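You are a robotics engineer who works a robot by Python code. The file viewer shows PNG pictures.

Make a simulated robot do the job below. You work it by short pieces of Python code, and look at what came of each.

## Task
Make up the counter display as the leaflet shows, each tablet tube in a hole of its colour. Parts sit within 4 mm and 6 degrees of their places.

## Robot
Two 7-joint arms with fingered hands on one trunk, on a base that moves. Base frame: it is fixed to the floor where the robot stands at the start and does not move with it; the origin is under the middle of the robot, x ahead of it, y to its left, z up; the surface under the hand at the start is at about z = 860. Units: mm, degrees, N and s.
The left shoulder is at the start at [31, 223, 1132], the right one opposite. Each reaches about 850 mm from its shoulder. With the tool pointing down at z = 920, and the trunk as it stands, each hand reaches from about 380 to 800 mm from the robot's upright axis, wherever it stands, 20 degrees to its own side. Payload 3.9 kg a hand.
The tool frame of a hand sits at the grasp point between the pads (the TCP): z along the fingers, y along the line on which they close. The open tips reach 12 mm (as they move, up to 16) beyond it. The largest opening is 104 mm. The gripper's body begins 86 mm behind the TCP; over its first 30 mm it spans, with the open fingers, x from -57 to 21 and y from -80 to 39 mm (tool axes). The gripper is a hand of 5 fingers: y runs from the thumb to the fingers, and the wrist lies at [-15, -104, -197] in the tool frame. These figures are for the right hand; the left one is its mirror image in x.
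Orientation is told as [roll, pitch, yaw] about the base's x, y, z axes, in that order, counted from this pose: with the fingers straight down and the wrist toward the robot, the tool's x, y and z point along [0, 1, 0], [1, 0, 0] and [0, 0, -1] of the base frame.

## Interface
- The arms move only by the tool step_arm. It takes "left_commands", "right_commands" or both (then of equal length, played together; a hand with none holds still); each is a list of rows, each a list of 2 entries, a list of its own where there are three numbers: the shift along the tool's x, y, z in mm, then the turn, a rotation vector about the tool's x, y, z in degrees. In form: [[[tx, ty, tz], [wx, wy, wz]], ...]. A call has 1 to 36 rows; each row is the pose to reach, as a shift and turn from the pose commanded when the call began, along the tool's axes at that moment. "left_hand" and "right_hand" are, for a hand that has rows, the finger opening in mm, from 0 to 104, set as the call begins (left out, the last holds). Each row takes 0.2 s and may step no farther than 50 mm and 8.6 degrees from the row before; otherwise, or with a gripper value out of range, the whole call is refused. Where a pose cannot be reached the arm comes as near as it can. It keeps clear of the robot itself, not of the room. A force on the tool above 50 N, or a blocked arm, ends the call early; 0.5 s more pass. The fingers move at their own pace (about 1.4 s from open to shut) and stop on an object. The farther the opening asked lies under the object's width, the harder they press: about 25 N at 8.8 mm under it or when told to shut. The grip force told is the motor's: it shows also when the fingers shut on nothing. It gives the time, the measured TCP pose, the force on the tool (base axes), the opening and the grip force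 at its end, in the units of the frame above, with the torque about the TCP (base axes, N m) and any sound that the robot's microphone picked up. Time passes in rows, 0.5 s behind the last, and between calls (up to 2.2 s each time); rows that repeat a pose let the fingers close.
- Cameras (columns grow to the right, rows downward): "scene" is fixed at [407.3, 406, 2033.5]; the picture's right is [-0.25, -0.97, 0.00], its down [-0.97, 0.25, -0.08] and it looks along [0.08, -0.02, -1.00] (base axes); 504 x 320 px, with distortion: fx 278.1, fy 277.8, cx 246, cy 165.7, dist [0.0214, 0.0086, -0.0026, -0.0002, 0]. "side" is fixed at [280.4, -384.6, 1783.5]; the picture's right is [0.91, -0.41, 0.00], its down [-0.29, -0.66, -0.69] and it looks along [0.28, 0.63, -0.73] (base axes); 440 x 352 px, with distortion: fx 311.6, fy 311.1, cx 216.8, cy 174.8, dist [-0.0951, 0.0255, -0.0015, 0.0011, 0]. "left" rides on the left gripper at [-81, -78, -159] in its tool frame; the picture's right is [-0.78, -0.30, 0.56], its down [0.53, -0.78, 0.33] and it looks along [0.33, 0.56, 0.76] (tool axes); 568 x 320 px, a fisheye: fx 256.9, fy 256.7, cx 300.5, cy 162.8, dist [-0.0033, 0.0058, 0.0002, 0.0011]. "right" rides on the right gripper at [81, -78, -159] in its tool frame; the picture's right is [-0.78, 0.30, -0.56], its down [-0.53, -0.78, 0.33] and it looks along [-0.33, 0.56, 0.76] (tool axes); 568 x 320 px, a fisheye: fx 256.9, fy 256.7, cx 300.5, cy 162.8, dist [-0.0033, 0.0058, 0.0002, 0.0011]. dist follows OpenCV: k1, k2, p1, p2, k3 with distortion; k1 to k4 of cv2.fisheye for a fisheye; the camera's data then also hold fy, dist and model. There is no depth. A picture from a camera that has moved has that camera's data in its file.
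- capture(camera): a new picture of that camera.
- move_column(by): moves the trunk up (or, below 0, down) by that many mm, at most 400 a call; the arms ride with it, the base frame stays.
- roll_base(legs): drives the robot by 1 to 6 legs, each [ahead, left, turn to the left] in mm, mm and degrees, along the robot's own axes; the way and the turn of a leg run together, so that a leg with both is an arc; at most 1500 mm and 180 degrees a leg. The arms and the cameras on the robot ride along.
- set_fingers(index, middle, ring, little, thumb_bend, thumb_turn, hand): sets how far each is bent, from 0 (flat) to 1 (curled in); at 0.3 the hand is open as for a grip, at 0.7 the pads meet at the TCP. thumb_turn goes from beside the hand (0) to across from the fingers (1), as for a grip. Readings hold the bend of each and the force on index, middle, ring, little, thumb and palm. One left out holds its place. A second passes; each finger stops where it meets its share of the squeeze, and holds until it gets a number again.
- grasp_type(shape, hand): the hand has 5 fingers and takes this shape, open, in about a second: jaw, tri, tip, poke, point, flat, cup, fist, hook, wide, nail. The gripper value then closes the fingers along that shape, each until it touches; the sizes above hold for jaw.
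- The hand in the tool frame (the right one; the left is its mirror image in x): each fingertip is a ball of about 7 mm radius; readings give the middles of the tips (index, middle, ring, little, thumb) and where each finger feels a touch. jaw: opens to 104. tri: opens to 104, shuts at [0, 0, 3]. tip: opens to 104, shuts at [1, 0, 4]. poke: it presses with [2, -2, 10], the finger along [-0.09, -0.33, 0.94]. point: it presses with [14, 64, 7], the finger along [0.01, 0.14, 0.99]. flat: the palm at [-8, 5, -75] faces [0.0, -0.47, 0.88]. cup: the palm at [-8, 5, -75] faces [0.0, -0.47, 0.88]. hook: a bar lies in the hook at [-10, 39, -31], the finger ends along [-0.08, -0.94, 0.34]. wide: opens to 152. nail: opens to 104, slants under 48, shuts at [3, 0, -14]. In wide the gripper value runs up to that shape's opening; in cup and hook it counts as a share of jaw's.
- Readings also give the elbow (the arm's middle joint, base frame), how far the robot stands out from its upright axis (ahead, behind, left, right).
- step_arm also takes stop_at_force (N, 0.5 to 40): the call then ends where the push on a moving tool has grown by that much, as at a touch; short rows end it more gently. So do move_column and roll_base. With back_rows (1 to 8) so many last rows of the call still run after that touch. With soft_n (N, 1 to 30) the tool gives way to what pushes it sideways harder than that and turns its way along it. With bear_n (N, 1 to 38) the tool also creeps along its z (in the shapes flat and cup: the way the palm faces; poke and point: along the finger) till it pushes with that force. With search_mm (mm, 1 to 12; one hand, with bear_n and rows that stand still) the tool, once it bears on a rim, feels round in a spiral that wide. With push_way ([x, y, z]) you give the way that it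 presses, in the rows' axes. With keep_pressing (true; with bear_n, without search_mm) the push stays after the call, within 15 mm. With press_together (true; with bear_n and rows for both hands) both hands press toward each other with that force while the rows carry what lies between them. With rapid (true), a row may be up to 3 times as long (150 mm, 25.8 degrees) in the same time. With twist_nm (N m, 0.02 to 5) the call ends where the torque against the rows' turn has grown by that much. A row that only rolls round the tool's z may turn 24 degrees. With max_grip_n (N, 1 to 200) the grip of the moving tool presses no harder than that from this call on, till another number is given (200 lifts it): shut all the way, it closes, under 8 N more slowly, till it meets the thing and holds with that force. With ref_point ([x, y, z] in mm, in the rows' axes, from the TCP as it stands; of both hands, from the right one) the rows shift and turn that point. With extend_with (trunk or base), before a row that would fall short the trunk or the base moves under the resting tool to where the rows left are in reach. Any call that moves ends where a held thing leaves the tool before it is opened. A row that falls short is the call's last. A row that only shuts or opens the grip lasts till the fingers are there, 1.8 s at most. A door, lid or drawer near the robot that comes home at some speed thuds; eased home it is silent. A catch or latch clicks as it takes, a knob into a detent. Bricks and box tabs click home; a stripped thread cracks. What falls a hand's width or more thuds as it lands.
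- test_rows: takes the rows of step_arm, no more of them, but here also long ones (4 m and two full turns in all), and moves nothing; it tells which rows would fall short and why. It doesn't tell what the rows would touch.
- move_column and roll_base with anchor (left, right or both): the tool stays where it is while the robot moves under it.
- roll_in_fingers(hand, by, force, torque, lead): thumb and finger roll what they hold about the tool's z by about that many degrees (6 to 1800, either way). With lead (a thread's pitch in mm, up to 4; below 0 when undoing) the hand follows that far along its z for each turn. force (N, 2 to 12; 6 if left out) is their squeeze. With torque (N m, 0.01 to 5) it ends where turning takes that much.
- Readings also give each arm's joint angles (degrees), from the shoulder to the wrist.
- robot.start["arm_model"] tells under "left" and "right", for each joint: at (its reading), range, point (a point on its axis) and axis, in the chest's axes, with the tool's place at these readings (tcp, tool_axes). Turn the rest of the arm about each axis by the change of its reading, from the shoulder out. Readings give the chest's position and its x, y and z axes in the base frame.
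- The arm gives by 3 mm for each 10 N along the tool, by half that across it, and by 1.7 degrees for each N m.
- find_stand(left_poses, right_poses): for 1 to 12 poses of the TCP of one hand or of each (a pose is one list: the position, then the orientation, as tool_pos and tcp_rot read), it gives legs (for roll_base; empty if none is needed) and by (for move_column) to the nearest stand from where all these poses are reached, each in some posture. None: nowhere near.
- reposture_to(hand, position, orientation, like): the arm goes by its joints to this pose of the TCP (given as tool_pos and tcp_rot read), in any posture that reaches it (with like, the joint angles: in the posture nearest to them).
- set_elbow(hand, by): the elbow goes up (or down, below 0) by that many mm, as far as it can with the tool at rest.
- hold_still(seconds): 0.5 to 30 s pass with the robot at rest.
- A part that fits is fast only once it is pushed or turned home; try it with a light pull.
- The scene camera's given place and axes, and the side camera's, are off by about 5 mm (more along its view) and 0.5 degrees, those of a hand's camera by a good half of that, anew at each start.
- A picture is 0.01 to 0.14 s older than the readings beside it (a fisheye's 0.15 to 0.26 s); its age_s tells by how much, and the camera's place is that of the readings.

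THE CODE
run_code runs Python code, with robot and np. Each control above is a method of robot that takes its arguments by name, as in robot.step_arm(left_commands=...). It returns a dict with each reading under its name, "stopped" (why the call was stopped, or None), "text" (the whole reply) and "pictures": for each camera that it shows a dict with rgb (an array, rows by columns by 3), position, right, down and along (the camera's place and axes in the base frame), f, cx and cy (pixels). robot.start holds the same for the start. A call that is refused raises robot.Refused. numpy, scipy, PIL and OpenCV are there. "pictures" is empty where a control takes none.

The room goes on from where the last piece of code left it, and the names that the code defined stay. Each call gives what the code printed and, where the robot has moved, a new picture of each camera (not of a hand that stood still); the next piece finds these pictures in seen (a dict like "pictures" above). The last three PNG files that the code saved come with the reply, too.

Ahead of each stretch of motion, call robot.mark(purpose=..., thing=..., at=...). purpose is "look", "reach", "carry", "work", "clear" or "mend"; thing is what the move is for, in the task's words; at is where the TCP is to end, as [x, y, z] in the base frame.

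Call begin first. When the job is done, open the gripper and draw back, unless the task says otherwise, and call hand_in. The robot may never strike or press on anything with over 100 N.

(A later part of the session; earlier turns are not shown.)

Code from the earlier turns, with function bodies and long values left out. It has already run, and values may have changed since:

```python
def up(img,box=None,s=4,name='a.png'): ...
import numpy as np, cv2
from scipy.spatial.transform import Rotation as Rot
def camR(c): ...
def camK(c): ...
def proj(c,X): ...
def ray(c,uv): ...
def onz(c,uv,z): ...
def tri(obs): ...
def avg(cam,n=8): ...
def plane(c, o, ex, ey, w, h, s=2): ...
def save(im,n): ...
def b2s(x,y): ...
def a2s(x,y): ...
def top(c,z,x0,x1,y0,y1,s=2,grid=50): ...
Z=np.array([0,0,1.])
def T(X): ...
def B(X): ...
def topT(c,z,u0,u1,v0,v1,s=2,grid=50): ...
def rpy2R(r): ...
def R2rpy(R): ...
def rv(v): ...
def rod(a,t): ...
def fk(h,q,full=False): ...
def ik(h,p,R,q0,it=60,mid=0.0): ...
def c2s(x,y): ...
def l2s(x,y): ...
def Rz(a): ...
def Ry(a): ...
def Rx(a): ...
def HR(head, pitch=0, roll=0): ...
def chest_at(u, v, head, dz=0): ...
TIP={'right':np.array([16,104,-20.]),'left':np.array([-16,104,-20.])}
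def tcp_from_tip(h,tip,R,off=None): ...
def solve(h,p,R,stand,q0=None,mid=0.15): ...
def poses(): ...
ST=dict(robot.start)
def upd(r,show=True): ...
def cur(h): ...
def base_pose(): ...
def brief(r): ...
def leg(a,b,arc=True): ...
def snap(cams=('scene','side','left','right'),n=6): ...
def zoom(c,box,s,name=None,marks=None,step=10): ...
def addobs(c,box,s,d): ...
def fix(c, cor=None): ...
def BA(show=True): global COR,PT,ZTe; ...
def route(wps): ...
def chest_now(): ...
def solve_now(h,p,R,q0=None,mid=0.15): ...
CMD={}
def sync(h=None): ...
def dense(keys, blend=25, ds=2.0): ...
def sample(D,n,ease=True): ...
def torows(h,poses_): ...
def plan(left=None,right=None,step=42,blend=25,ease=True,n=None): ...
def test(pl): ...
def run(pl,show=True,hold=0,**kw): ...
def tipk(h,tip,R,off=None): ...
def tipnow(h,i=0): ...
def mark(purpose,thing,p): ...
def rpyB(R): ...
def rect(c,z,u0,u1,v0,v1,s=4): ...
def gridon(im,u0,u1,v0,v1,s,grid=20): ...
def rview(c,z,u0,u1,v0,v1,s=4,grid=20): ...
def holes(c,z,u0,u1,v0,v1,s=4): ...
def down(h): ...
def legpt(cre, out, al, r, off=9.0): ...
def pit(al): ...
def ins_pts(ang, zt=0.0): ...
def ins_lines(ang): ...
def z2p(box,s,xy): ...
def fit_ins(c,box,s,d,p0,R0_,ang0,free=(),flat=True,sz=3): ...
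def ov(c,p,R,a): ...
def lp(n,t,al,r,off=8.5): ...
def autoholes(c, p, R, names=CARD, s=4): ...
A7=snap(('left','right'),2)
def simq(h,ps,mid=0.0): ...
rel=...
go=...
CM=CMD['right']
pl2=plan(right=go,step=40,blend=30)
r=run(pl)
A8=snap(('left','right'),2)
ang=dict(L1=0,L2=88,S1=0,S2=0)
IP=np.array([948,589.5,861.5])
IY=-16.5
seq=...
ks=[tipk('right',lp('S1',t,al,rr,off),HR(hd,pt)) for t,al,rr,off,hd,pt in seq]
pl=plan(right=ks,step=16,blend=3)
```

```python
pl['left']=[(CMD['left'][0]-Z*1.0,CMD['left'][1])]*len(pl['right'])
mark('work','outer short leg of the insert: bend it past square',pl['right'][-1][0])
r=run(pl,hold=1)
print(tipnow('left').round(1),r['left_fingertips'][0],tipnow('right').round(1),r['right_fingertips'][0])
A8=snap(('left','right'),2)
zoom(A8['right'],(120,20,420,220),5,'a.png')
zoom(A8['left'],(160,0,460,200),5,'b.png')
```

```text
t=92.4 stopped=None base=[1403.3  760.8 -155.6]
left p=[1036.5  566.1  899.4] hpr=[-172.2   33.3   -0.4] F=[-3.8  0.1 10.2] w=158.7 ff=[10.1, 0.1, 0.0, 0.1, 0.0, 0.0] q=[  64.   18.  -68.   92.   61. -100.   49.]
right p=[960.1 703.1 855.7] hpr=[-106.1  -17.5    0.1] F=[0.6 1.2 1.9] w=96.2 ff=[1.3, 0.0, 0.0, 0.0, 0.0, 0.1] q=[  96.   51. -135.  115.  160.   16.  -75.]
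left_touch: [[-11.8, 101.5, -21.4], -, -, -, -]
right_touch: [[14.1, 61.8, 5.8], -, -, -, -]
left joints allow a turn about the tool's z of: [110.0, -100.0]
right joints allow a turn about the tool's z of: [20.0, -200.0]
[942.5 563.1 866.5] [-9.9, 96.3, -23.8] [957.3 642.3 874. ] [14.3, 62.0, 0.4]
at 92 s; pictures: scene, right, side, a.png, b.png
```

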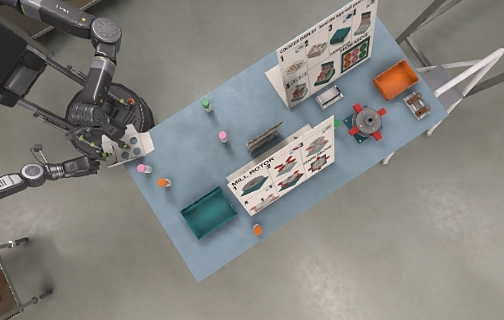

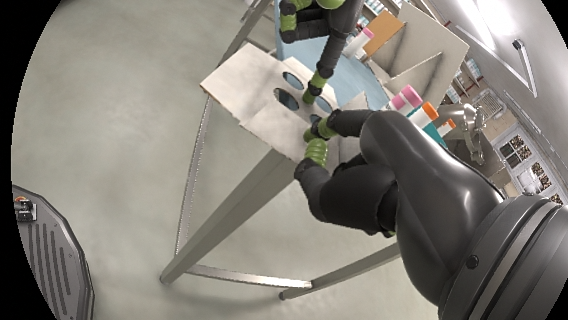

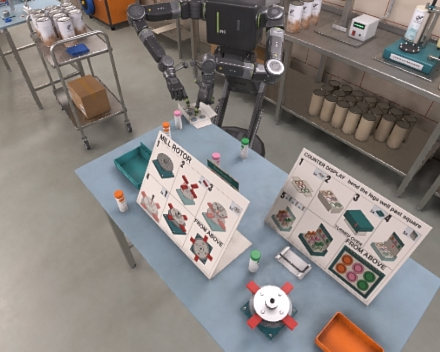

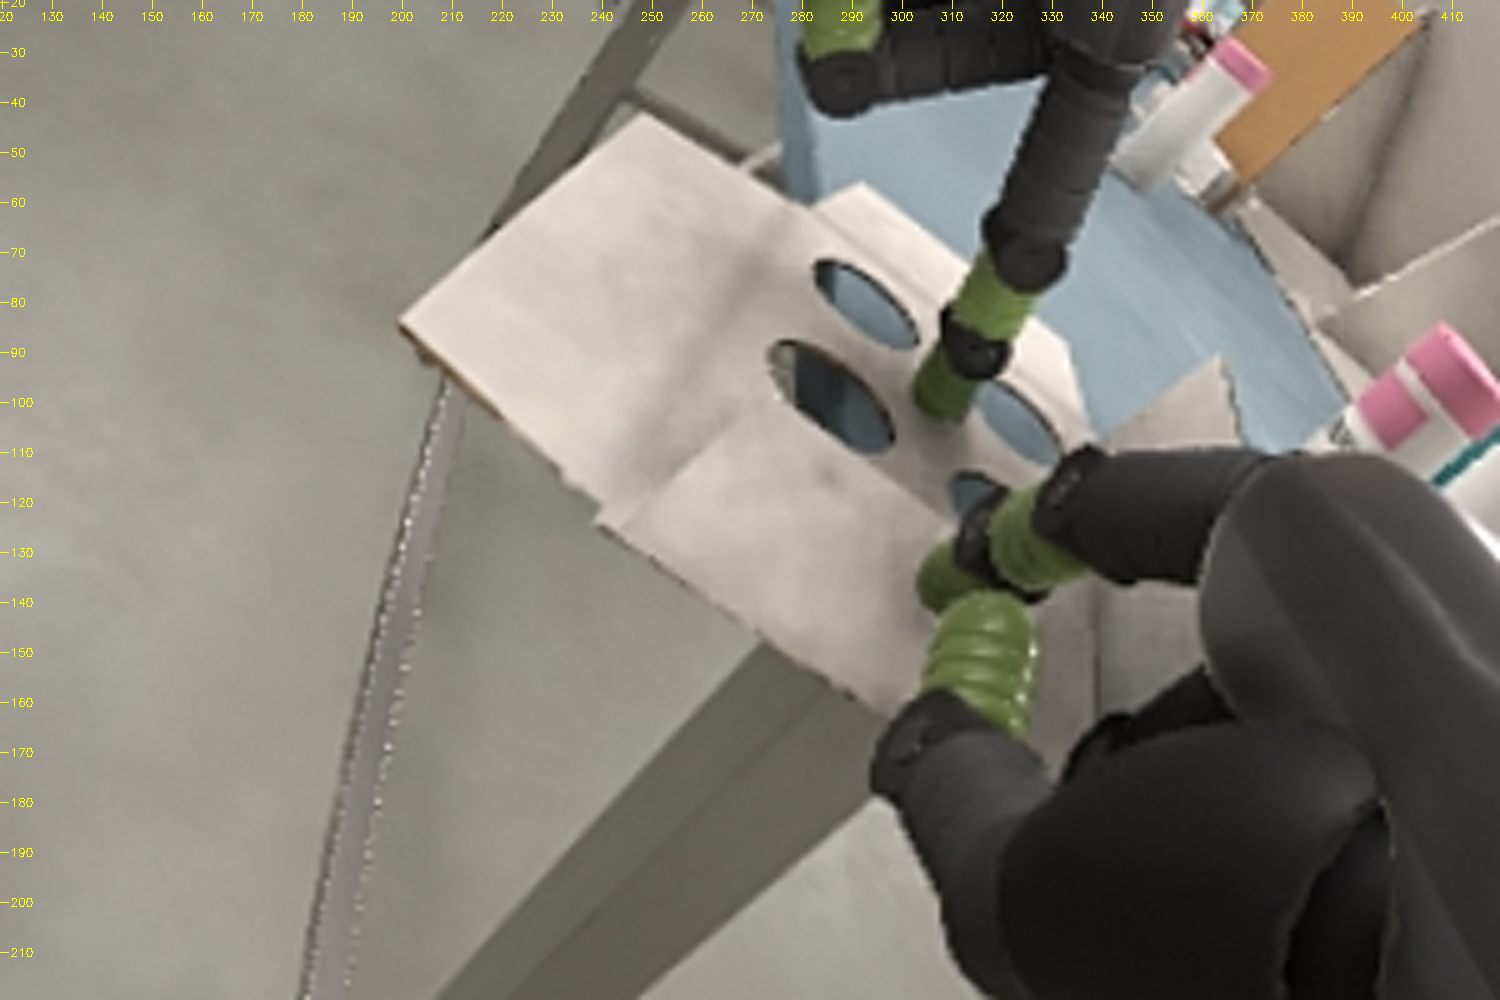

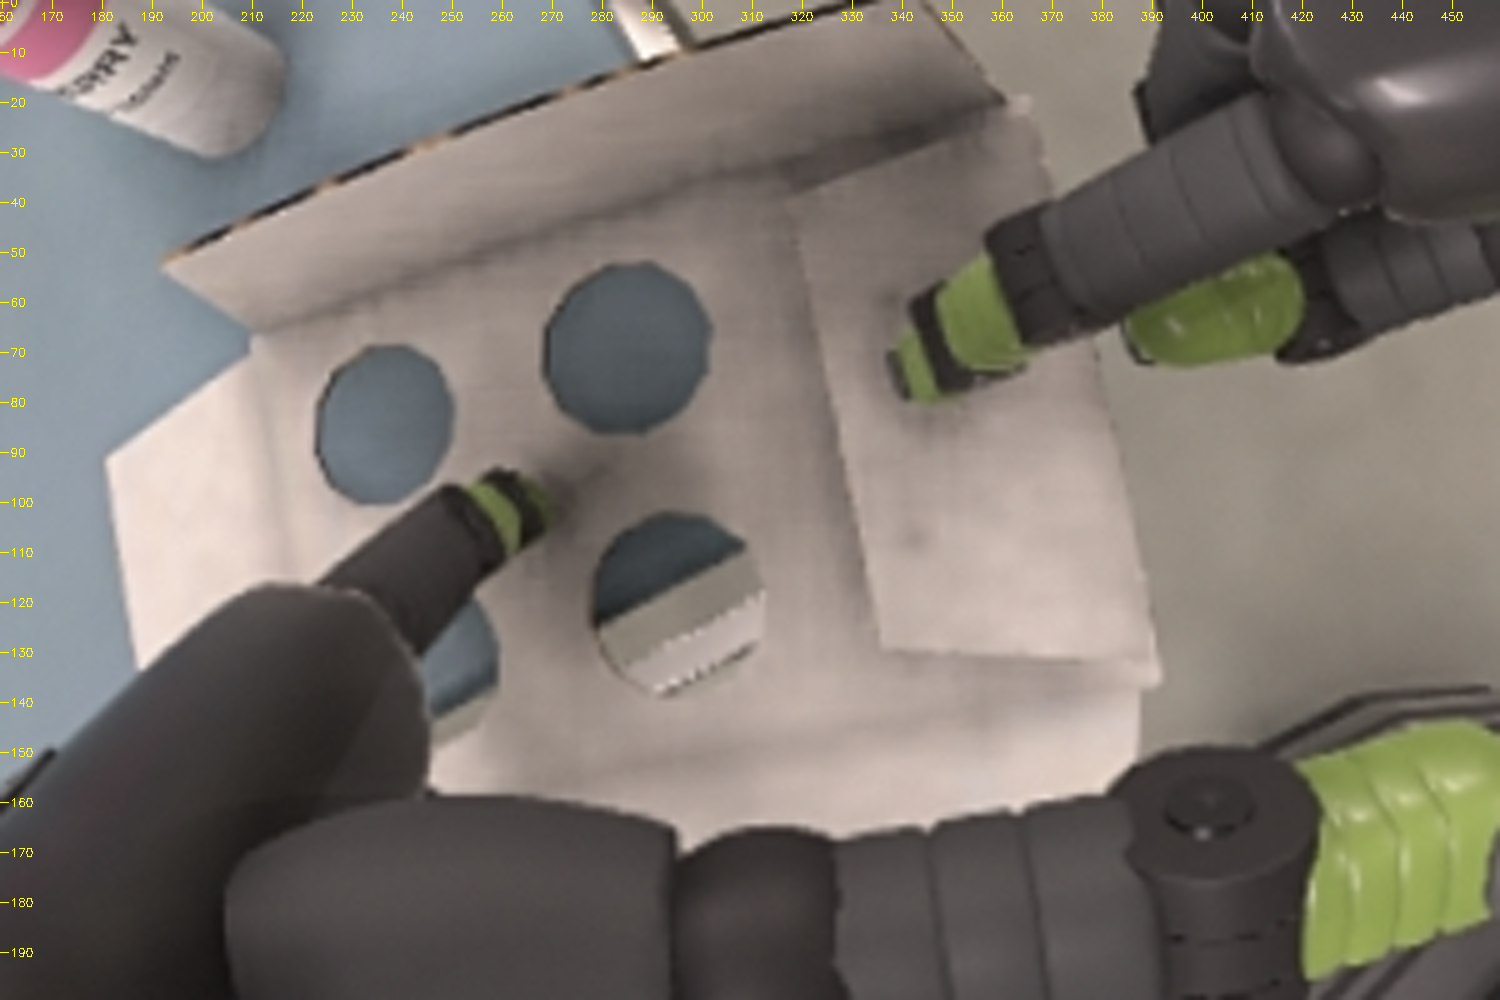

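```python
ang=dict(L1=0,L2=88,S1=165,S2=0)
f2=fit_ins(A8['left'],(160,0),5,dict(h10=(679,605),h11=(627,348),h21=(385,424),L2m=(160,265),S1p=(882,648),S1m=(787,196),S2m=(104,461),cpp=(1163,683),cmp=(1030,95)),IP,Rz(IY),ang,('L2','S1'))
print(T(ST['right_elbow']))
TIP['right']=np.array([14,63,-.5])
rel=[tipk('right',lp('S1',t,al,rr,off),HR(hd,pt)) for t,al,rr,off,hd,pt in [(-6,148,32,9,254,-16),(-6,122,33,9,254,-15),(-6,95,35,10,254,-13),(-6,78,42,13,255,-10)]]
go=[tipk('right',[962,690,935],HR(260,2)),tipk('right',[945,670,945],HR(270,15))]
pl=plan(right=rel,step=14,blend=3);
CM=CMD['right'];CMD['right']=pl['right'][-1];pl2=plan(right=go,step=36,blend=20);CMD['right']=CM
pl['right']+=pl2['right'];test(pl);print(simq('right',pl['right'])[::2].round())
pl3={'right':pl['right']+[tipk('right',[940,620,930],HR(270,22)),tipk('right',[932,575,900],HR(270,28)),tipk('right',[932,575,868],HR(270,28))]}
test(pl3);print(simq('right',pl3['right'])[-3:].round())
```

```text
left p [948.2 587.  860.8] ypr [-16.   -0.2   0.3] {'L1': 0.0, 'L2': 87.8, 'S1': 165.4, 'S2': 0.0} rms 0.47
[ 996.09705426 1094.5232928  1205.9       ]
14 rows: right hand would fall short: row 5, 6, 7, 8, 9, 10, 11, 12, 13, 14 (row 5: joint 3, 5 at its end (1 is at the shoulder); short by 8.0 mm and 1.0 degrees; another posture of the arm reaches the last pose; with extend_with the robot looks for a place from which the rows are in reach)
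right fingertips at the last pose, as now bent (base frame): [[675.0, 944.0, 945.0], [635.0, 985.0, 1018.0], [621.0, 981.0, 1024.0], [610.0, 977.0, 1028.0], [670.0, 966.0, 979.0]]
[[  98.   50. -136.  116.  161.   16.  -76.    0.    0.]
 [ 106.   50. -143.  119.  161.   16.  -73.    0.    0.]
 [ 106.   56. -143.  120.  161.   11.  -77.    5.    4.]
 [ 107.   59. -143.  120.  161.    8.  -78.    8.    6.]
 [ 111.   57. -143.  115.  161.   -4.  -75.   17.   12.]
 [ 123.   45. -142.  114.  104.  -26.   -5.    0.    0.]
 [ 120.   39. -135.  105.  115.  -38.  -17.    0.    0.]]
17 rows: right hand would fall short: row 5, 6, 7, 8, 9, 10, 11, 12, 13, 14, 15, 16, 17 (row 5: joint 3, 5 at its end (1 is at the shoulder); short by 8.0 mm and 1.0 degrees; another posture of the arm reaches the last pose; with extend_with the robot looks for a place from which the rows are in reach)
right fingertips at the last pose, as now bent (base frame): [[694.0, 850.0, 868.0], [660.0, 874.0, 951.0], [646.0, 869.0, 958.0], [635.0, 863.0, 961.0], [692.0, 865.0, 907.0]]
[[ 116.   24. -132.   93.  119.  -46.  -15.    0.    0.]
 [ 110.   12. -131.   78.  122.  -52.  -16.    0.    0.]
 [ 106.   12. -132.   76.  120.  -49.  -16.    0.    0.]]
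at 92 s; pictures: scene, side
```

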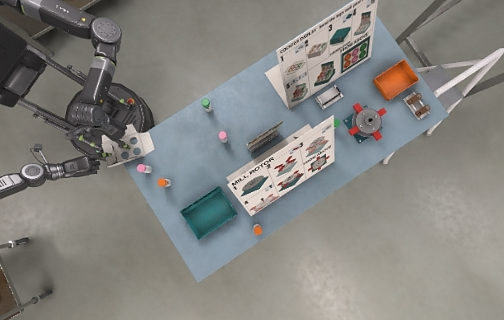

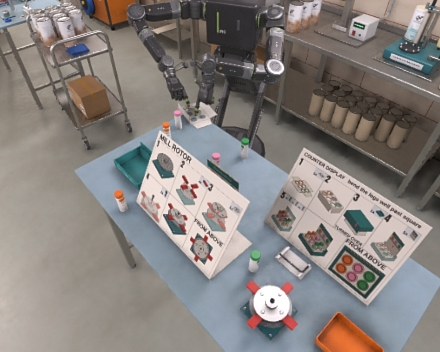

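```python
def chain(h,*segs):
    CM=CMD[h];out=[]
    for keys,kw in segs:
        out+=plan(**{h:keys},**kw)[h];CMD[h]=out[-1]
    CMD[h]=CM;return out
cands={}
for nm,hds,pts_ in [('a',[259,266,274,280,288,280],[-18,-18,-17,-15,0,18]),('b',[262,272,282,288,292,280],[-17,-15,-12,-8,6,18]),('c',[258,264,270,276,284,275],[-20,-22,-22,-20,-2,18])]:
    rel=[tipk('right',lp('S1',t,al,rr,off),HR(hd,pt)) for (t,al,rr,off),hd,pt in zip([(-6,148,32,9),(-6,122,33,9),(-6,95,35,10),(-6,78,42,13)],hds,pts_)]
    go=[tipk('right',[958,690,935],HR(hds[4],pts_[4])),tipk('right',[945,675,945],HR(hds[5],pts_[5]))]
    P_=chain('right',(rel,dict(step=20,blend=3)),(go,dict(step=36,blend=20)));cands[nm]=P_
    print(nm);test({'right':P_});print(simq('right',P_)[::3].round())
```

```text
a
18 rows: every row is in reach
right fingertips at the last pose, as now bent (base frame): [[673.0, 948.0, 945.0], [629.0, 979.0, 1021.0], [615.0, 972.0, 1027.0], [605.0, 966.0, 1031.0], [665.0, 968.0, 980.0]]
[[  96.   51. -135.  115.  160.   14.  -76.    0.    0.]
 [  95.   56. -130.  111.  154.   -1.  -78.    0.    0.]
 [  94.   58. -125.  106.  152.  -17.  -82.    0.    0.]
 [  96.   58. -126.  103.  151.  -25.  -84.    0.    0.]
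 [ 111.   49. -135.  101.  145.  -33.  -71.    0.    0.]
 [ 123.   35. -142.  100.  135.  -38.  -47.    0.    0.]]
b
21 rows: every row is in reach
right fingertips at the last pose, as now bent (base frame): [[673.0, 948.0, 945.0], [629.0, 979.0, 1021.0], [615.0, 972.0, 1027.0], [605.0, 966.0, 1031.0], [665.0, 968.0, 980.0]]
[[  96.   51. -135.  114.  160.   14.  -76.    0.    0.]
 [  97.   53. -133.  110.  156.   -0.  -77.    0.    0.]
 [  99.   53. -131.  105.  154.  -14.  -80.    0.    0.]
 [ 101.   52. -131.  100.  153.  -27.  -83.    0.    0.]
 [ 104.   50. -133.   99.  151.  -32.  -83.    0.    0.]
 [ 116.   42. -140.   98.  146.  -37.  -72.    0.    0.]
 [ 123.   33. -142.   99.  135.  -39.  -47.    0.    0.]]
c
18 rows: every row is in reach
right fingertips at the last pose, as now bent (base frame): [[673.0, 948.0, 945.0], [632.0, 983.0, 1020.0], [618.0, 977.0, 1027.0], [607.0, 971.0, 1031.0], [667.0, 969.0, 980.0]]
[[  95.   51. -134.  115.  159.   14.  -75.    0.    0.]
 [  86.   60. -120.  111.  149.   -2.  -77.    0.    0.]
 [  82.   63. -112.  106.  147.  -19.  -82.    0.    0.]
 [  86.   62. -115.  105.  144.  -24.  -79.    0.    0.]
 [ 108.   53. -128.  103.  133.  -35.  -59.    0.    0.]
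 [ 121.   38. -138.  102.  126.  -38.  -35.    0.    0.]]
at 92 s; pictures: scene, side
```

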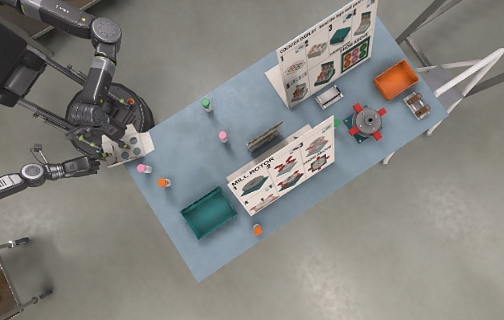

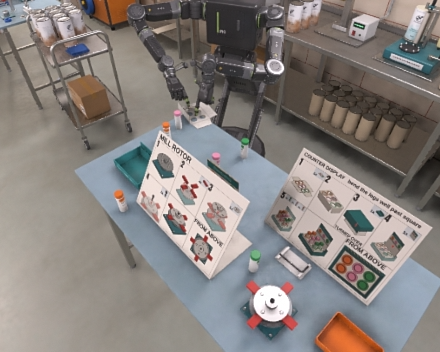

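```python
P_=cands['c'];n=len(P_);p0,Rr=CMD['left']
pl={'right':P_,'left':[(p0+np.array([-8,0,1.5])*np.clip((i-(n-6))/4,0,1),Rr) for i in range(n)]}
mark('clear','outer short leg of the insert',P_[-1][0])
r=run(pl)
print(tipnow('left').round(1),r['left_fingertips'][0],tipnow('right').round(1),r['right_fingertips'][0])
A9=snap(('left','right'),2)
zoom(A9['right'],(150,20,450,220),5,'a.png')
zoom(A9['left'],(160,0,460,200),5,'b.png')
```

```text
t=96.6 stopped=None base=[1403.4  760.8 -155.6]
left p=[1031.6  565.8  898.9] hpr=[-172.2   33.5   -0.3] F=[ 3.5 -0.2 13. ] w=157.9 ff=[11.9, 0.0, 0.0, 0.0, 0.0, 0.0] q=[ 64.  17. -68.  89.  61. -99.  48.]
right p=[926.8 736.2 964.4] hpr=[-85.1  17.9  -0.1] F=[ 0.4 -0.6 -0.1] w=0.1 ff=[0.0, 0.0, 0.1, 0.1, 0.0, 0.1] q=[ 111.   42. -121.  101.  108.  -52.  -20.]
left_touch: [[-11.7, 98.0, -20.2], -, -, -, -]
left joints allow a turn about the tool's z of: [110.0, -70.0]
right joints allow a turn about the tool's z of: [130.0, -150.0]
[937.8 564.5 865.4] [-11.5, 96.1, -23.4] [946.  677.5 944.3] [14.2, 63.4, 0.6]
at 97 s; pictures: scene, right, left, side, a.png, b.png
```

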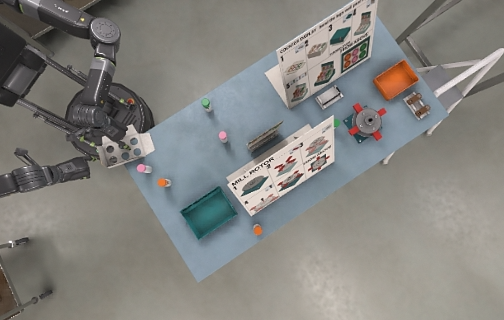

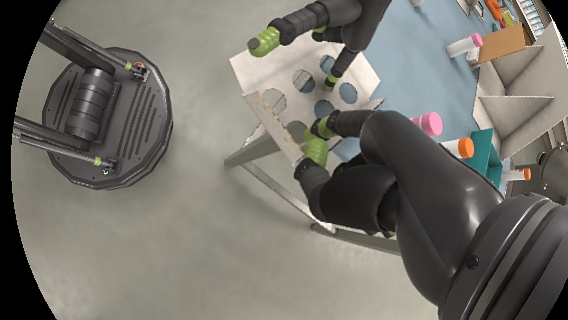

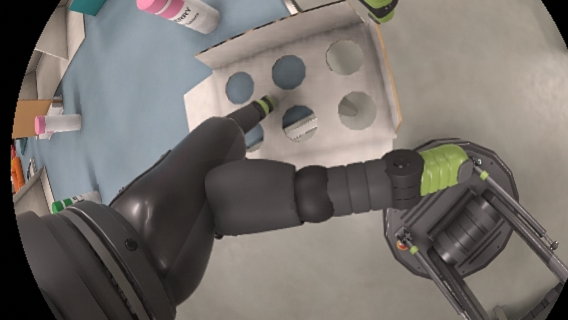

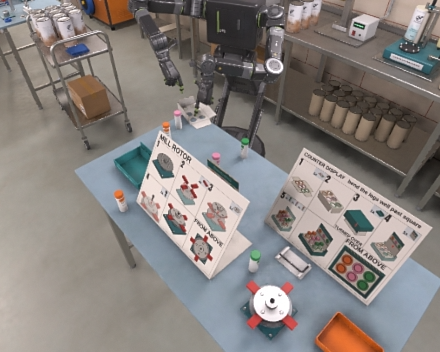

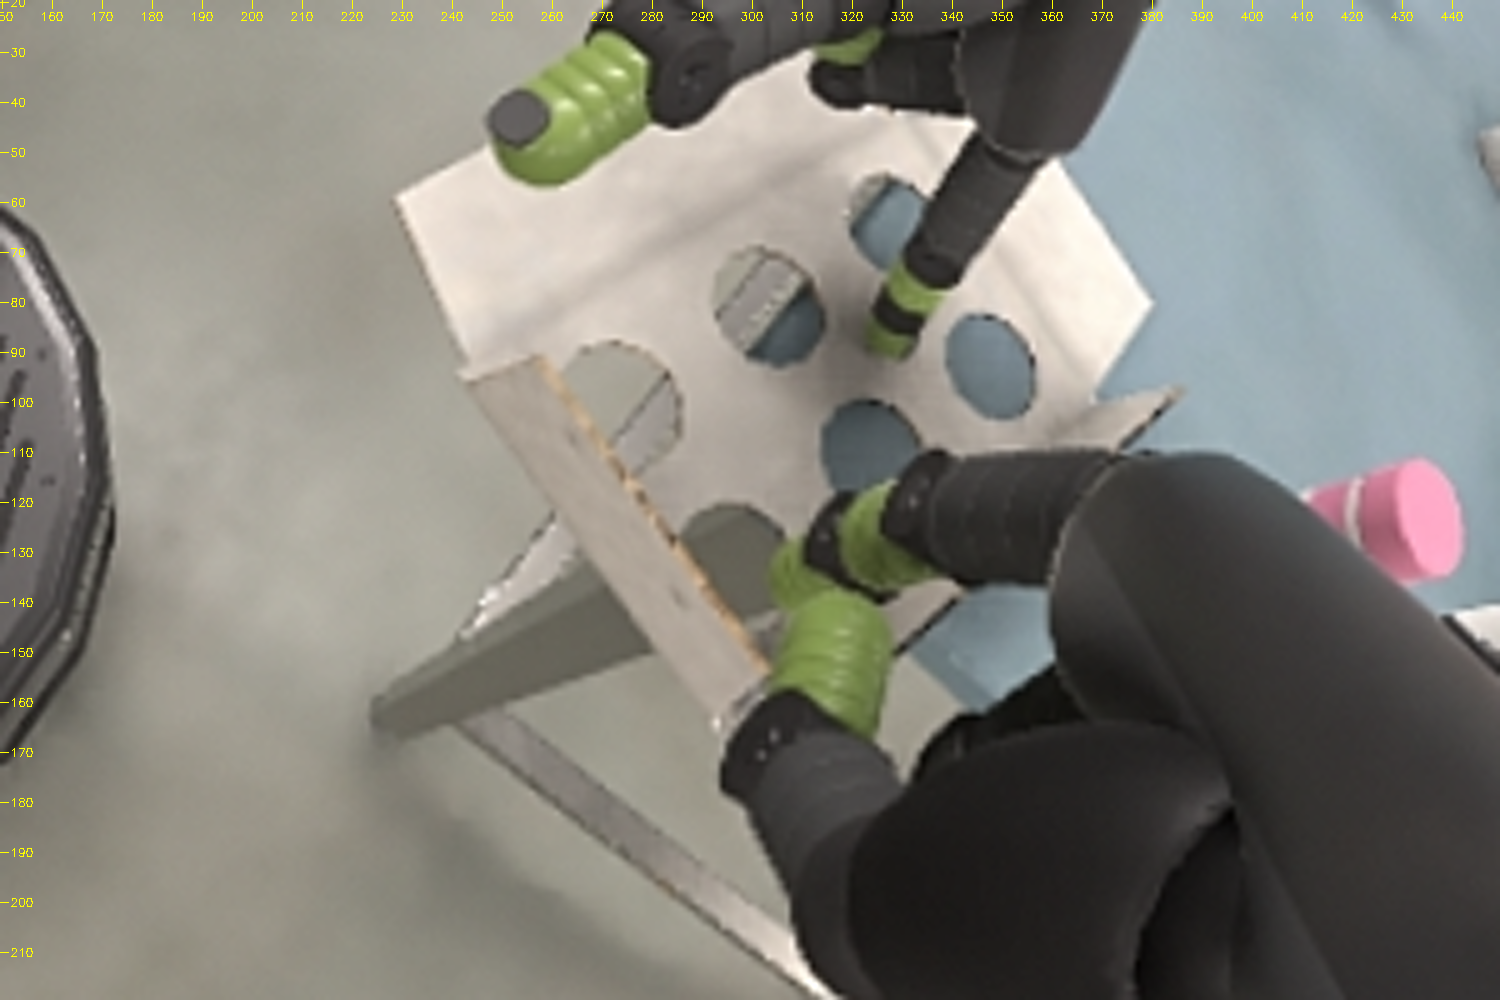

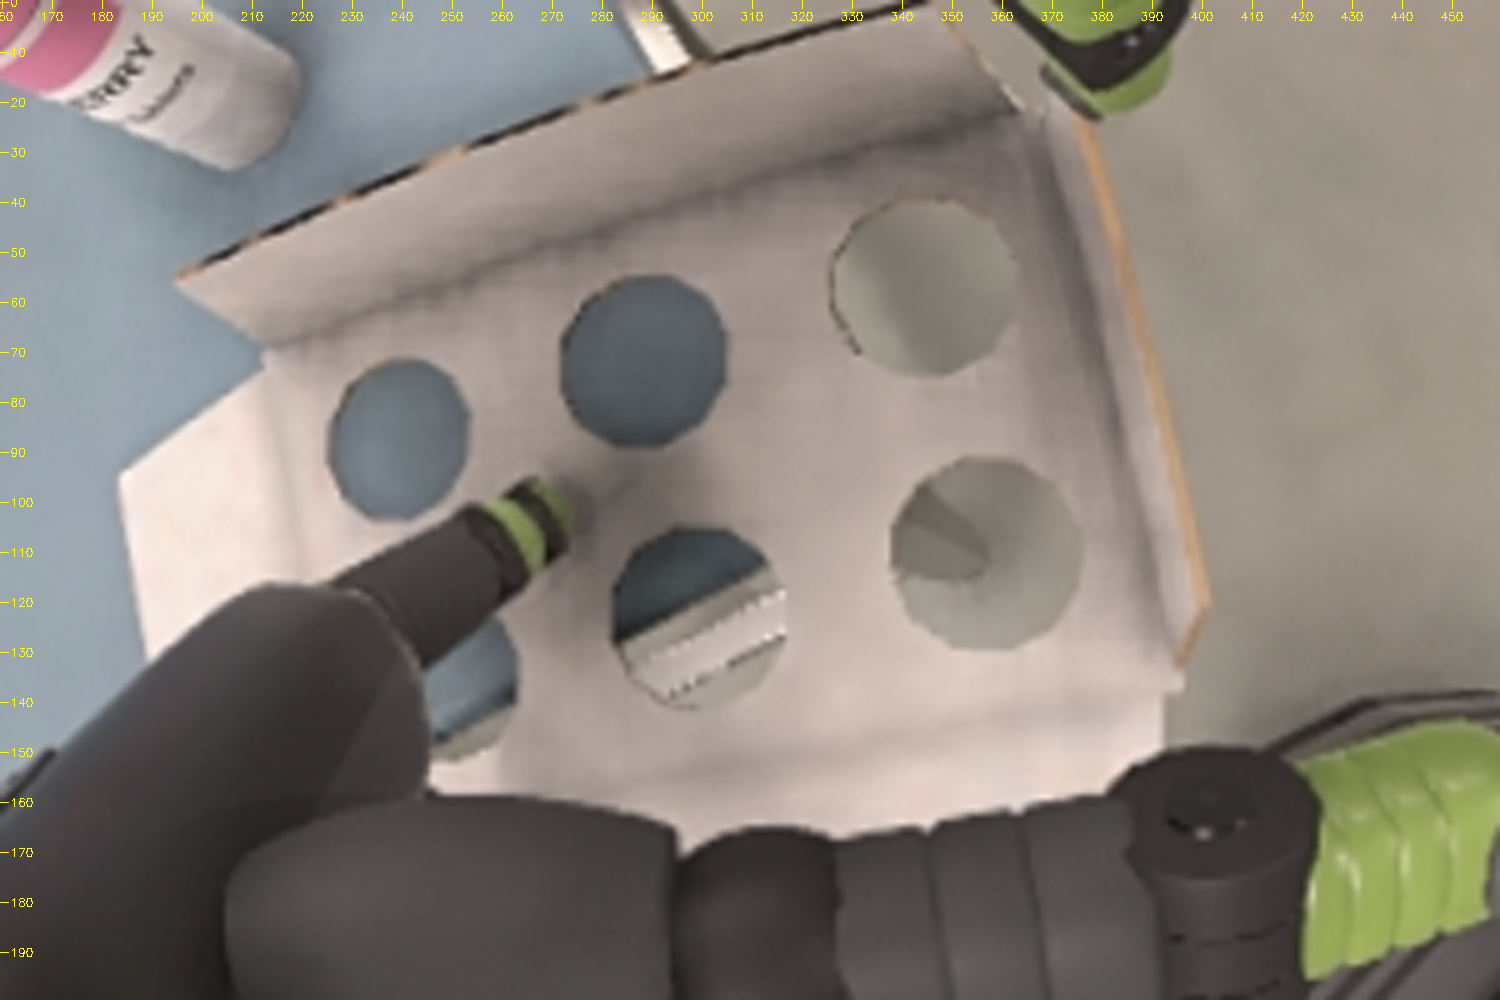

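```python
ang=dict(L1=0,L2=88,S1=88,S2=0)
f2=fit_ins(A9['left'],(160,0),5,dict(h00=(987,552),h01=(923,285),h10=(699,617),h11=(644,361),h21=(399,439),L2m=(175,284),S1p=(1200,605),S2m=(118,477),cpp=(1185,688)),IP,Rz(IY),ang,('L2','S1'))
f1=fit_ins(A9['right'],(150,20),5,dict(h10=(769,306),h21=(990,366),L2m=(1178,389),S1p=(544,355),S2m=(1154,301),L1p=(396,198),cpp=(457,373)),IP,Rz(IY),ang,('L2','S1'))
IP=np.r_[(f1[0][:2]+f2[0][:2])/2,861.5];IY=-16.3
PO={'left':np.array([-14,63,-.5]),'right':np.array([14,63,-.5])}
def tk(h,tip,R): return tipk(h,tip,R,PO[h])
p0,Rr=CMD['left']
for hd in [135,150,165]:
    ks=[(p0+Z*25,Rr),tk('left',[1020,540,930],HR(175,10)),tk('left',[1075,545,880],HR(hd,-28)),tk('left',lp('L1',50,0,62,26),HR(hd,-46)),tk('left',lp('L1',50,0,33,26),HR(hd,-46)),tk('left',lp('L1',50,45,30,9),HR(hd,-42)),tk('left',lp('L1',50,95,27,9),HR(hd,-34)),tk('left',lp('L1',0,165,32,9),HR(hd,-15))]
    P_=plan(left=ks,step=40,blend=10)['left'];print(hd);test({'left':P_});print(simq('left',P_,0.1)[::3].round())
```

```text
left p [948.3 589.2 861. ] ypr [-15.   -0.3  -0. ] {'L1': 0.0, 'L2': 88.5, 'S1': 88.8, 'S2': 0.0} rms 0.18
right p [943.3 586.6 859.7] ypr [-15.2  -0.5  -0.7] {'L1': 0.0, 'L2': 87.7, 'S1': 90.6, 'S2': 0.0} rms 0.2
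135
23 rows: every row is in reach
left fingertips at the last pose, as now bent (base frame): [[701.0, 873.0, 903.0], [788.0, 805.0, 910.0], [785.0, 791.0, 914.0], [781.0, 779.0, 917.0], [873.0, 885.0, 903.0]]
[[ 72.  19. -77.  90.  69. -94.  52.   0.   0.]
 [ 79.  34. -85. 111.  66. -81.  54.   0.   0.]
 [ 67.  49. -78. 124.  53. -65.  41.   0.   0.]
 [ 48.  58. -69. 123.  56. -39.  14.   0.   0.]
 [ 30.  59. -56. 111. 103. -26. -54.   0.   0.]
 [ -1.  25. -20.  94. 109. -49. -92.   0.   0.]
 [ 12.  29. -29. 104.  85. -45. -57.   0.   0.]
 [ 34.  32. -42.  98.  73. -55. -35.   0.   0.]]
150
21 rows: every row is in reach
left fingertips at the last pose, as now bent (base frame): [[699.0, 866.0, 902.0], [801.0, 823.0, 911.0], [801.0, 809.0, 915.0], [801.0, 796.0, 918.0], [862.0, 923.0, 903.0]]
[[ 72.  19. -77.  90.  69. -94.  52.   0.   0.]
 [ 78.  34. -85. 112.  65. -81.  54.   0.   0.]
 [ 64.  50. -78. 127.  47. -64.  44.   0.   0.]
 [ 39.  61. -68. 126.  36. -32.  28.   0.   0.]
 [ 17.  55. -60. 113.  24.   1.  17.   0.   0.]
 [ 16.  46. -58. 110.  21.   0.  17.   0.   0.]
 [ 42.  45. -68. 112.  43. -30.  13.   0.   0.]]
165
21 rows: every row is in reach
left fingertips at the last pose, as now bent (base frame): [[699.0, 859.0, 902.0], [808.0, 844.0, 911.0], [812.0, 830.0, 916.0], [815.0, 818.0, 919.0], [842.0, 957.0, 903.0]]
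[[ 72.  19. -77.  90.  69. -94.  52.   0.   0.]
 [ 79.  33. -85. 111.  66. -81.  54.   0.   0.]
 [ 64.  49. -79. 128.  44. -68.  50.   0.   0.]
 [ 32.  59. -66. 132.  11. -42.  50.   0.   0.]
 [ -6.  43. -42. 118. -33. -12.  60.   0.   0.]
 [  3.  38. -49. 118. -31. -18.  58.   0.   0.]
 [ 34.  41. -64. 120.  13. -45.  40.   0.   0.]]
at 97 s; pictures: scene, side
```

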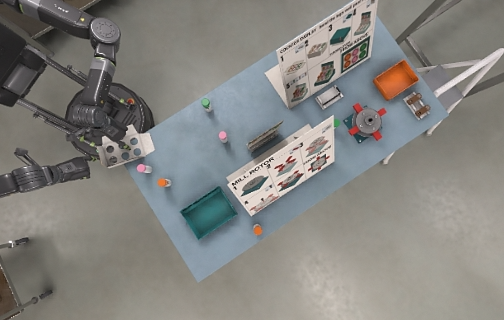

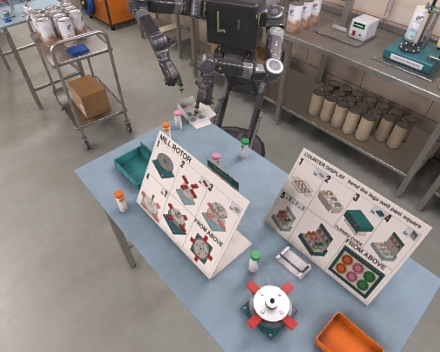

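```python
IY=-15.1
p0,Rr=CMD['left']
hp=IP+Rz(IY)@np.array([-6,-19,0]);print(hp)
Lp=[(p0+Z*8,Rr),(p0+Z*20,Rr)]
CM=CMD['left'];CMD['left']=Lp[-1]
Lp+=plan(left=[tipk('left',[990,566,915],HR(186,20)),tipk('left',[1055,600,905],HR(182,-15))],step=40,blend=20)['left'];CMD['left']=CM
n=len(Lp)
Rp=[CMD['right']]*(n-5)+plan(right=[tk('right',hp+[0,8,75],HR(270,27)),tk('right',hp+[0,0,35],HR(270,28))],n=8,blend=25)['right']
Lp+=[Lp[-1]]*(len(Rp)-n)
pl={'left':Lp,'right':Rp};test(pl)
mark('reach','insert: hold the deck with the right hand',Rp[-1][0])
r=run(pl,show=False)
r=upd(robot.grasp_type(shape='point',hand='left'))
print(tipnow('left').round(1),r['left_fingertips'][0],tipnow('right').round(1),r['right_fingertips'][0])
A9=snap(('left','right'),2)
zoom(A9['right'],(150,20,450,220),5,'a.png',ov(A9['right'],IP,Rz(IY),dict(L1=0,L2=88,S1=89,S2=0)))
zoom(A9['left'],(160,0,460,200),5,'b.png',ov(A9['left'],IP,Rz(IY),dict(L1=0,L2=88,S1=89,S2=0)))
```

```text
[935.04023312 571.13448173 861.5       ]
15 rows: every row is in reach
left fingertips at the last pose, as now bent (base frame): [[802.0, 908.0, 900.0], [911.0, 926.0, 909.0], [918.0, 914.0, 913.0], [924.0, 903.0, 917.0], [910.0, 1043.0, 900.0]]
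right fingertips at the last pose, as now bent (base frame): [[698.0, 846.0, 896.0], [664.0, 872.0, 980.0], [650.0, 867.0, 986.0], [639.0, 861.0, 990.0], [696.0, 862.0, 935.0]]
t=102.3 stopped=None base=[1403.4  760.8 -155.6]
left p=[1144.   587.6  855.3] hpr=[-178.2  -13.2   -0.3] F=[0.1 0.1 0.3] w=0.2 ff=[0.0, 0.0, 0.0, 0.1, 0.0, 0.0] q=[ 39.  42. -85. 138.  -6. -79.  70.]
right p=[921.8 626.9 925.2] hpr=[-90.   27.8   0.1] F=[0.4 0.4 0. ] w=0.1 ff=[0.0, 0.1, 0.0, 0.0, 0.0, 0.1] q=[ 104.   16. -122.   78.  112.  -57.  -12.]

[1079.9  599.5  872.8] [-13.9, 66.1, -2.4] [936.  571.1 895.1] [14.2, 63.4, 0.6]
at 102 s; pictures: scene, right, left, side, a.png, b.png
```

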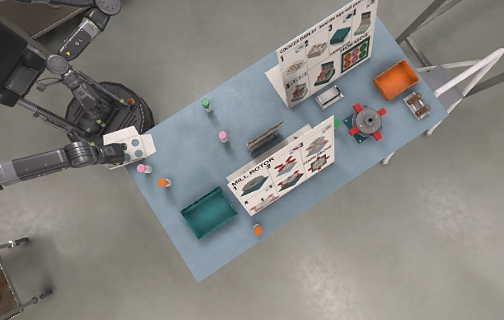

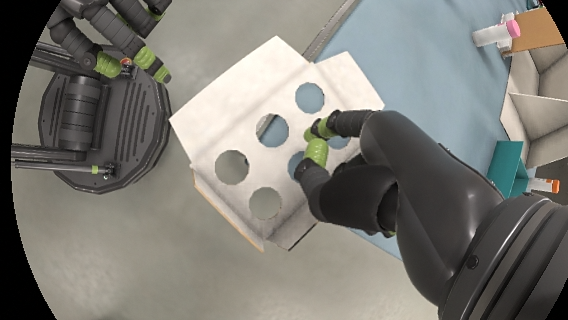

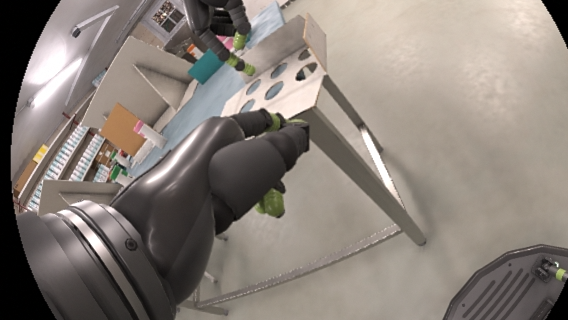

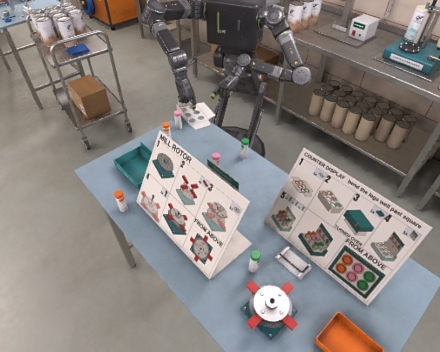

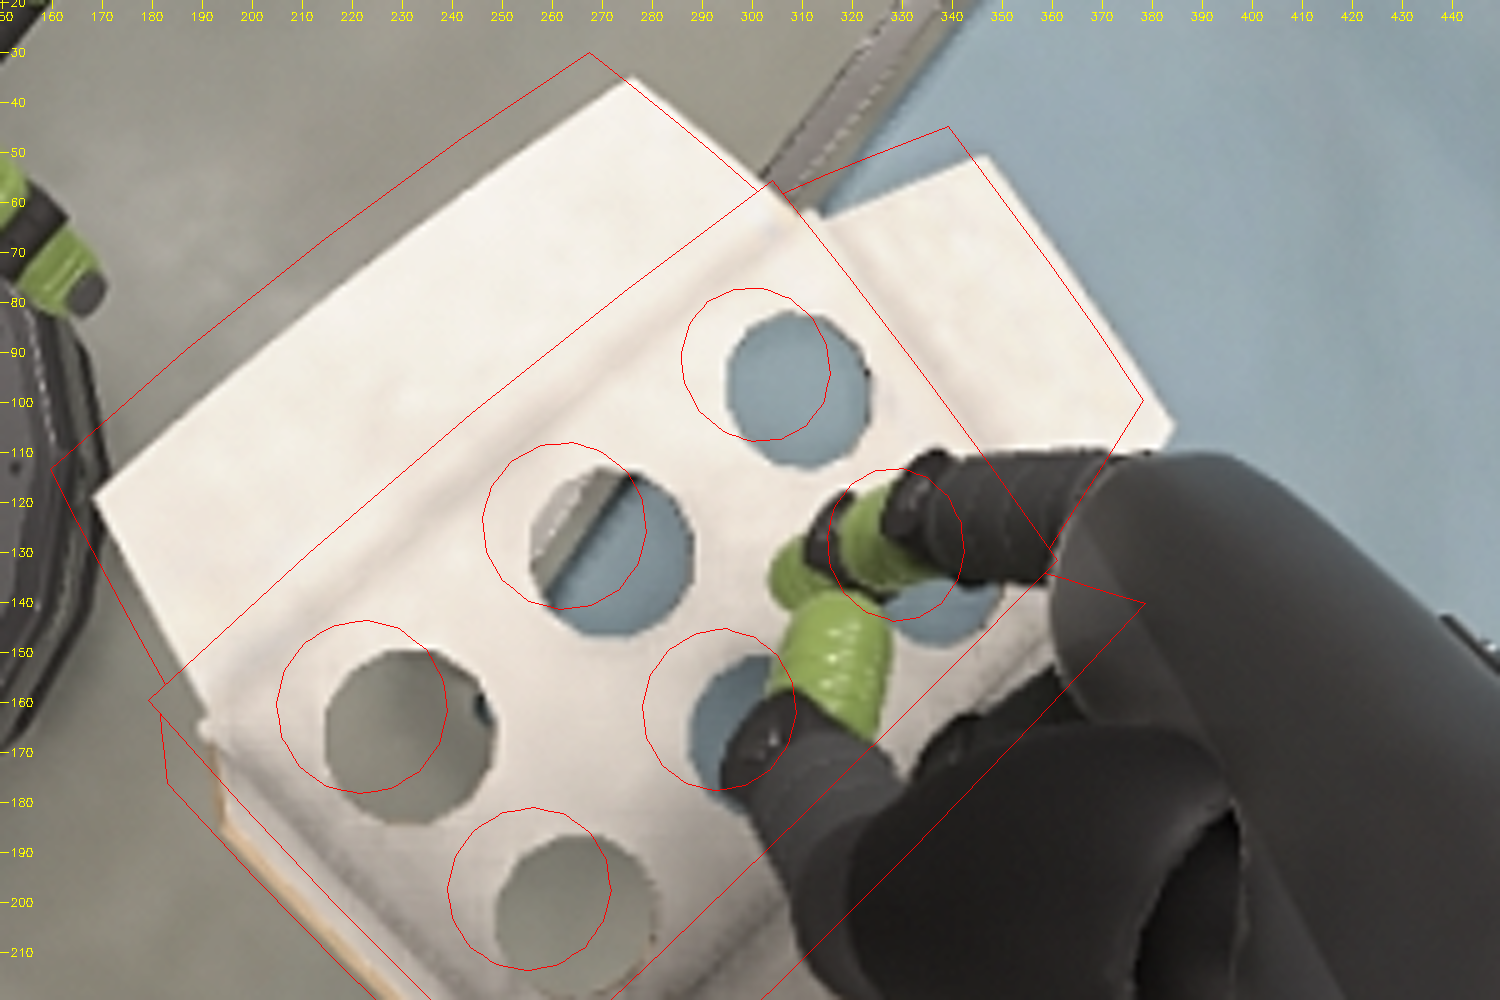

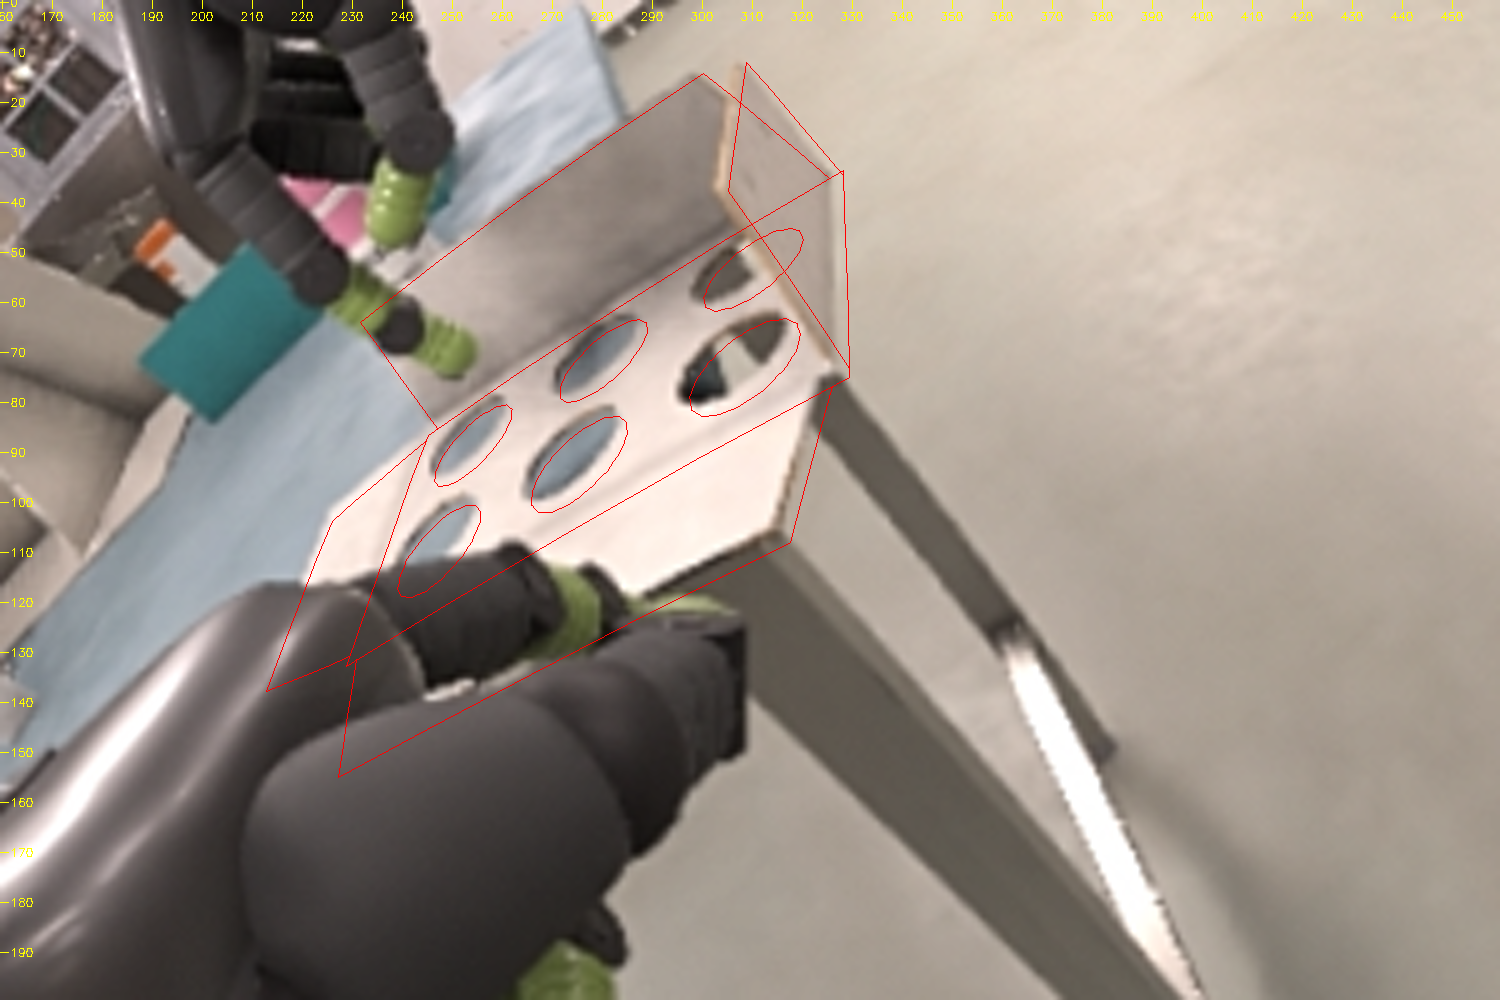

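```python
ang=dict(L1=0,L2=88,S1=89,S2=0)
f1=fit_ins(A9['right'],(150,20),5,dict(h00=(410,736),h10=(612,552),h20=(799,389),h01=(577,917),S2m=(1175,426),S2p=(986,154),L1p=(93,497),L1m=(632,76)),IP,Rz(IY),ang,())
IP=np.r_[f1[0][:2]+[1,0],861.5];IY=Rot.from_matrix(f1[1]).as_euler('ZYX',degrees=True)[0]
hp=IP+Rz(IY)@np.array([-5,-20,0]);print(hp)
RH=HR(270,28)
pl=plan(right=[tk('right',hp+Z*12,RH)],step=15)
pl['right']+=[tk('right',hp+Z*z,RH) for z in [10,8.5,7,5.5,4.5]]
mark('work','insert: hold the deck with the right hand',pl['right'][-1][0])
r=run(pl,hold=2)
print(tipnow('right').round(1),r['right_fingertips'],r['left_fingertips'])
```

```text
right p [935.4 587.5 863.2] ypr [-15.1  -0.1   0.2] {'L1': 0.0, 'L2': 88.0, 'S1': 89.0, 'S2': 0.0} rms 0.18
[926.32193552 569.52209926 861.5       ]
t=104.8 stopped=None base=[1403.4  760.8 -155.6]
left p=[1144.6  587.9  855.4] hpr=[-178.2  -13.2   -0.2] F=[0.  1.  0.1] w=0.2 ff=[0.0, 0.0, 0.0, 0.0, 0.1, 0.1] q=[ 39.  42. -85. 138.  -6. -79.  70.]
right p=[912.9 625.5 897.9] hpr=[-89.9  26.9   0. ] F=[-0.1  1.1  8.1] w=95.8 ff=[7.3, 0.0, 0.0, 0.1, 0.0, 0.0] q=[ 100.   16. -121.   75.  110.  -55.  -14.]
left_mean force: [0.21, 0.04, -0.04]
right_mean force: [-0.27, 0.71, 7.08]
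right_touch: [[9.9, 67.6, 6.4], -, -, -, -]
right joints allow a turn about the tool's z of: [150.0, -60.0]
[926.  571.5 870.2] [[13.0, 60.7, 0.3], [-9.4, -7.0, -57.1], [-25.3, -9.8, -63.1], [-36.1, -9.7, -66.5], [17.0, 31.2, -27.2]] [[-14.2, 62.8, 0.3], [9.8, -6.3, -56.5], [25.6, -10.2, -63.4], [36.5, -10.2, -67.0], [-17.6, 31.1, -26.8]]
at 105 s; pictures: scene, right, side
```

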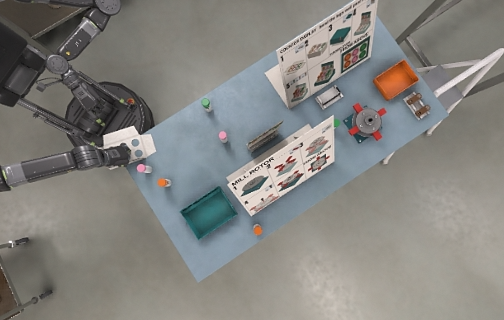

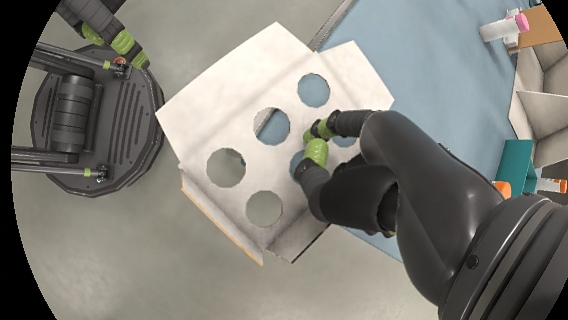

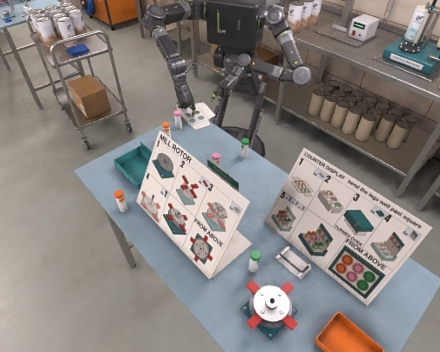

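```python
PO={'left':np.array([-14.1,62.8,0]),'right':np.array([14,63,0])}
IP=IP+[8,0,.7]
HD=182
Lp=plan(left=[tk('left',lp('L1',46,0,72,14),HR(HD,-30)),tk('left',lp('L1',48,0,56,28),HR(HD,-43)),tk('left',lp('L1',48,0,33,28),HR(HD,-45))],step=30,blend=12)['left']
n=len(Lp);p0,Rr=CMD['right']
Rp=[(p0+np.array([8,0,0])*min(1,(i+1)/4),Rr) for i in range(n)]
pl={'left':Lp,'right':Rp};test(pl);print(simq('left',Lp,0.1)[::2].round())
print([(k[0]+k[1]@PO['left']).round().tolist() for k in Lp])
```

```text
9 rows: every row is in reach
left fingertips at the last pose, as now bent (base frame): [[784.0, 915.0, 830.0], [877.0, 925.0, 824.0], [888.0, 913.0, 826.0], [895.0, 903.0, 829.0], [822.0, 933.0, 828.0]]
right fingertips at the last pose, as now bent (base frame): [[697.0, 846.0, 867.0], [664.0, 870.0, 949.0], [650.0, 865.0, 956.0], [639.0, 859.0, 959.0], [696.0, 860.0, 905.0]]
[[ 28.  41. -77. 138. -13. -75.  65.   0.   0.]
 [ 10.  40. -66. 133. -28. -61.  62.   0.   0.]
 [ -2.  37. -58. 124. -46. -45.  69.   0.   0.]
 [ -8.  31. -52. 114. -70. -34.  85.   0.   0.]
 [ -5.  28. -53. 110. -73. -33.  89.   0.   0.]]
[[1081.0, 602.0, 869.0], [1080.0, 601.0, 864.0], [1078.0, 601.0, 857.0], [1076.0, 600.0, 849.0], [1072.0, 601.0, 844.0], [1066.0, 604.0, 839.0], [1059.0, 606.0, 835.0], [1045.0, 610.0, 834.0], [1039.0, 612.0, 834.0]]
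at 105 s; pictures: scene, side
```

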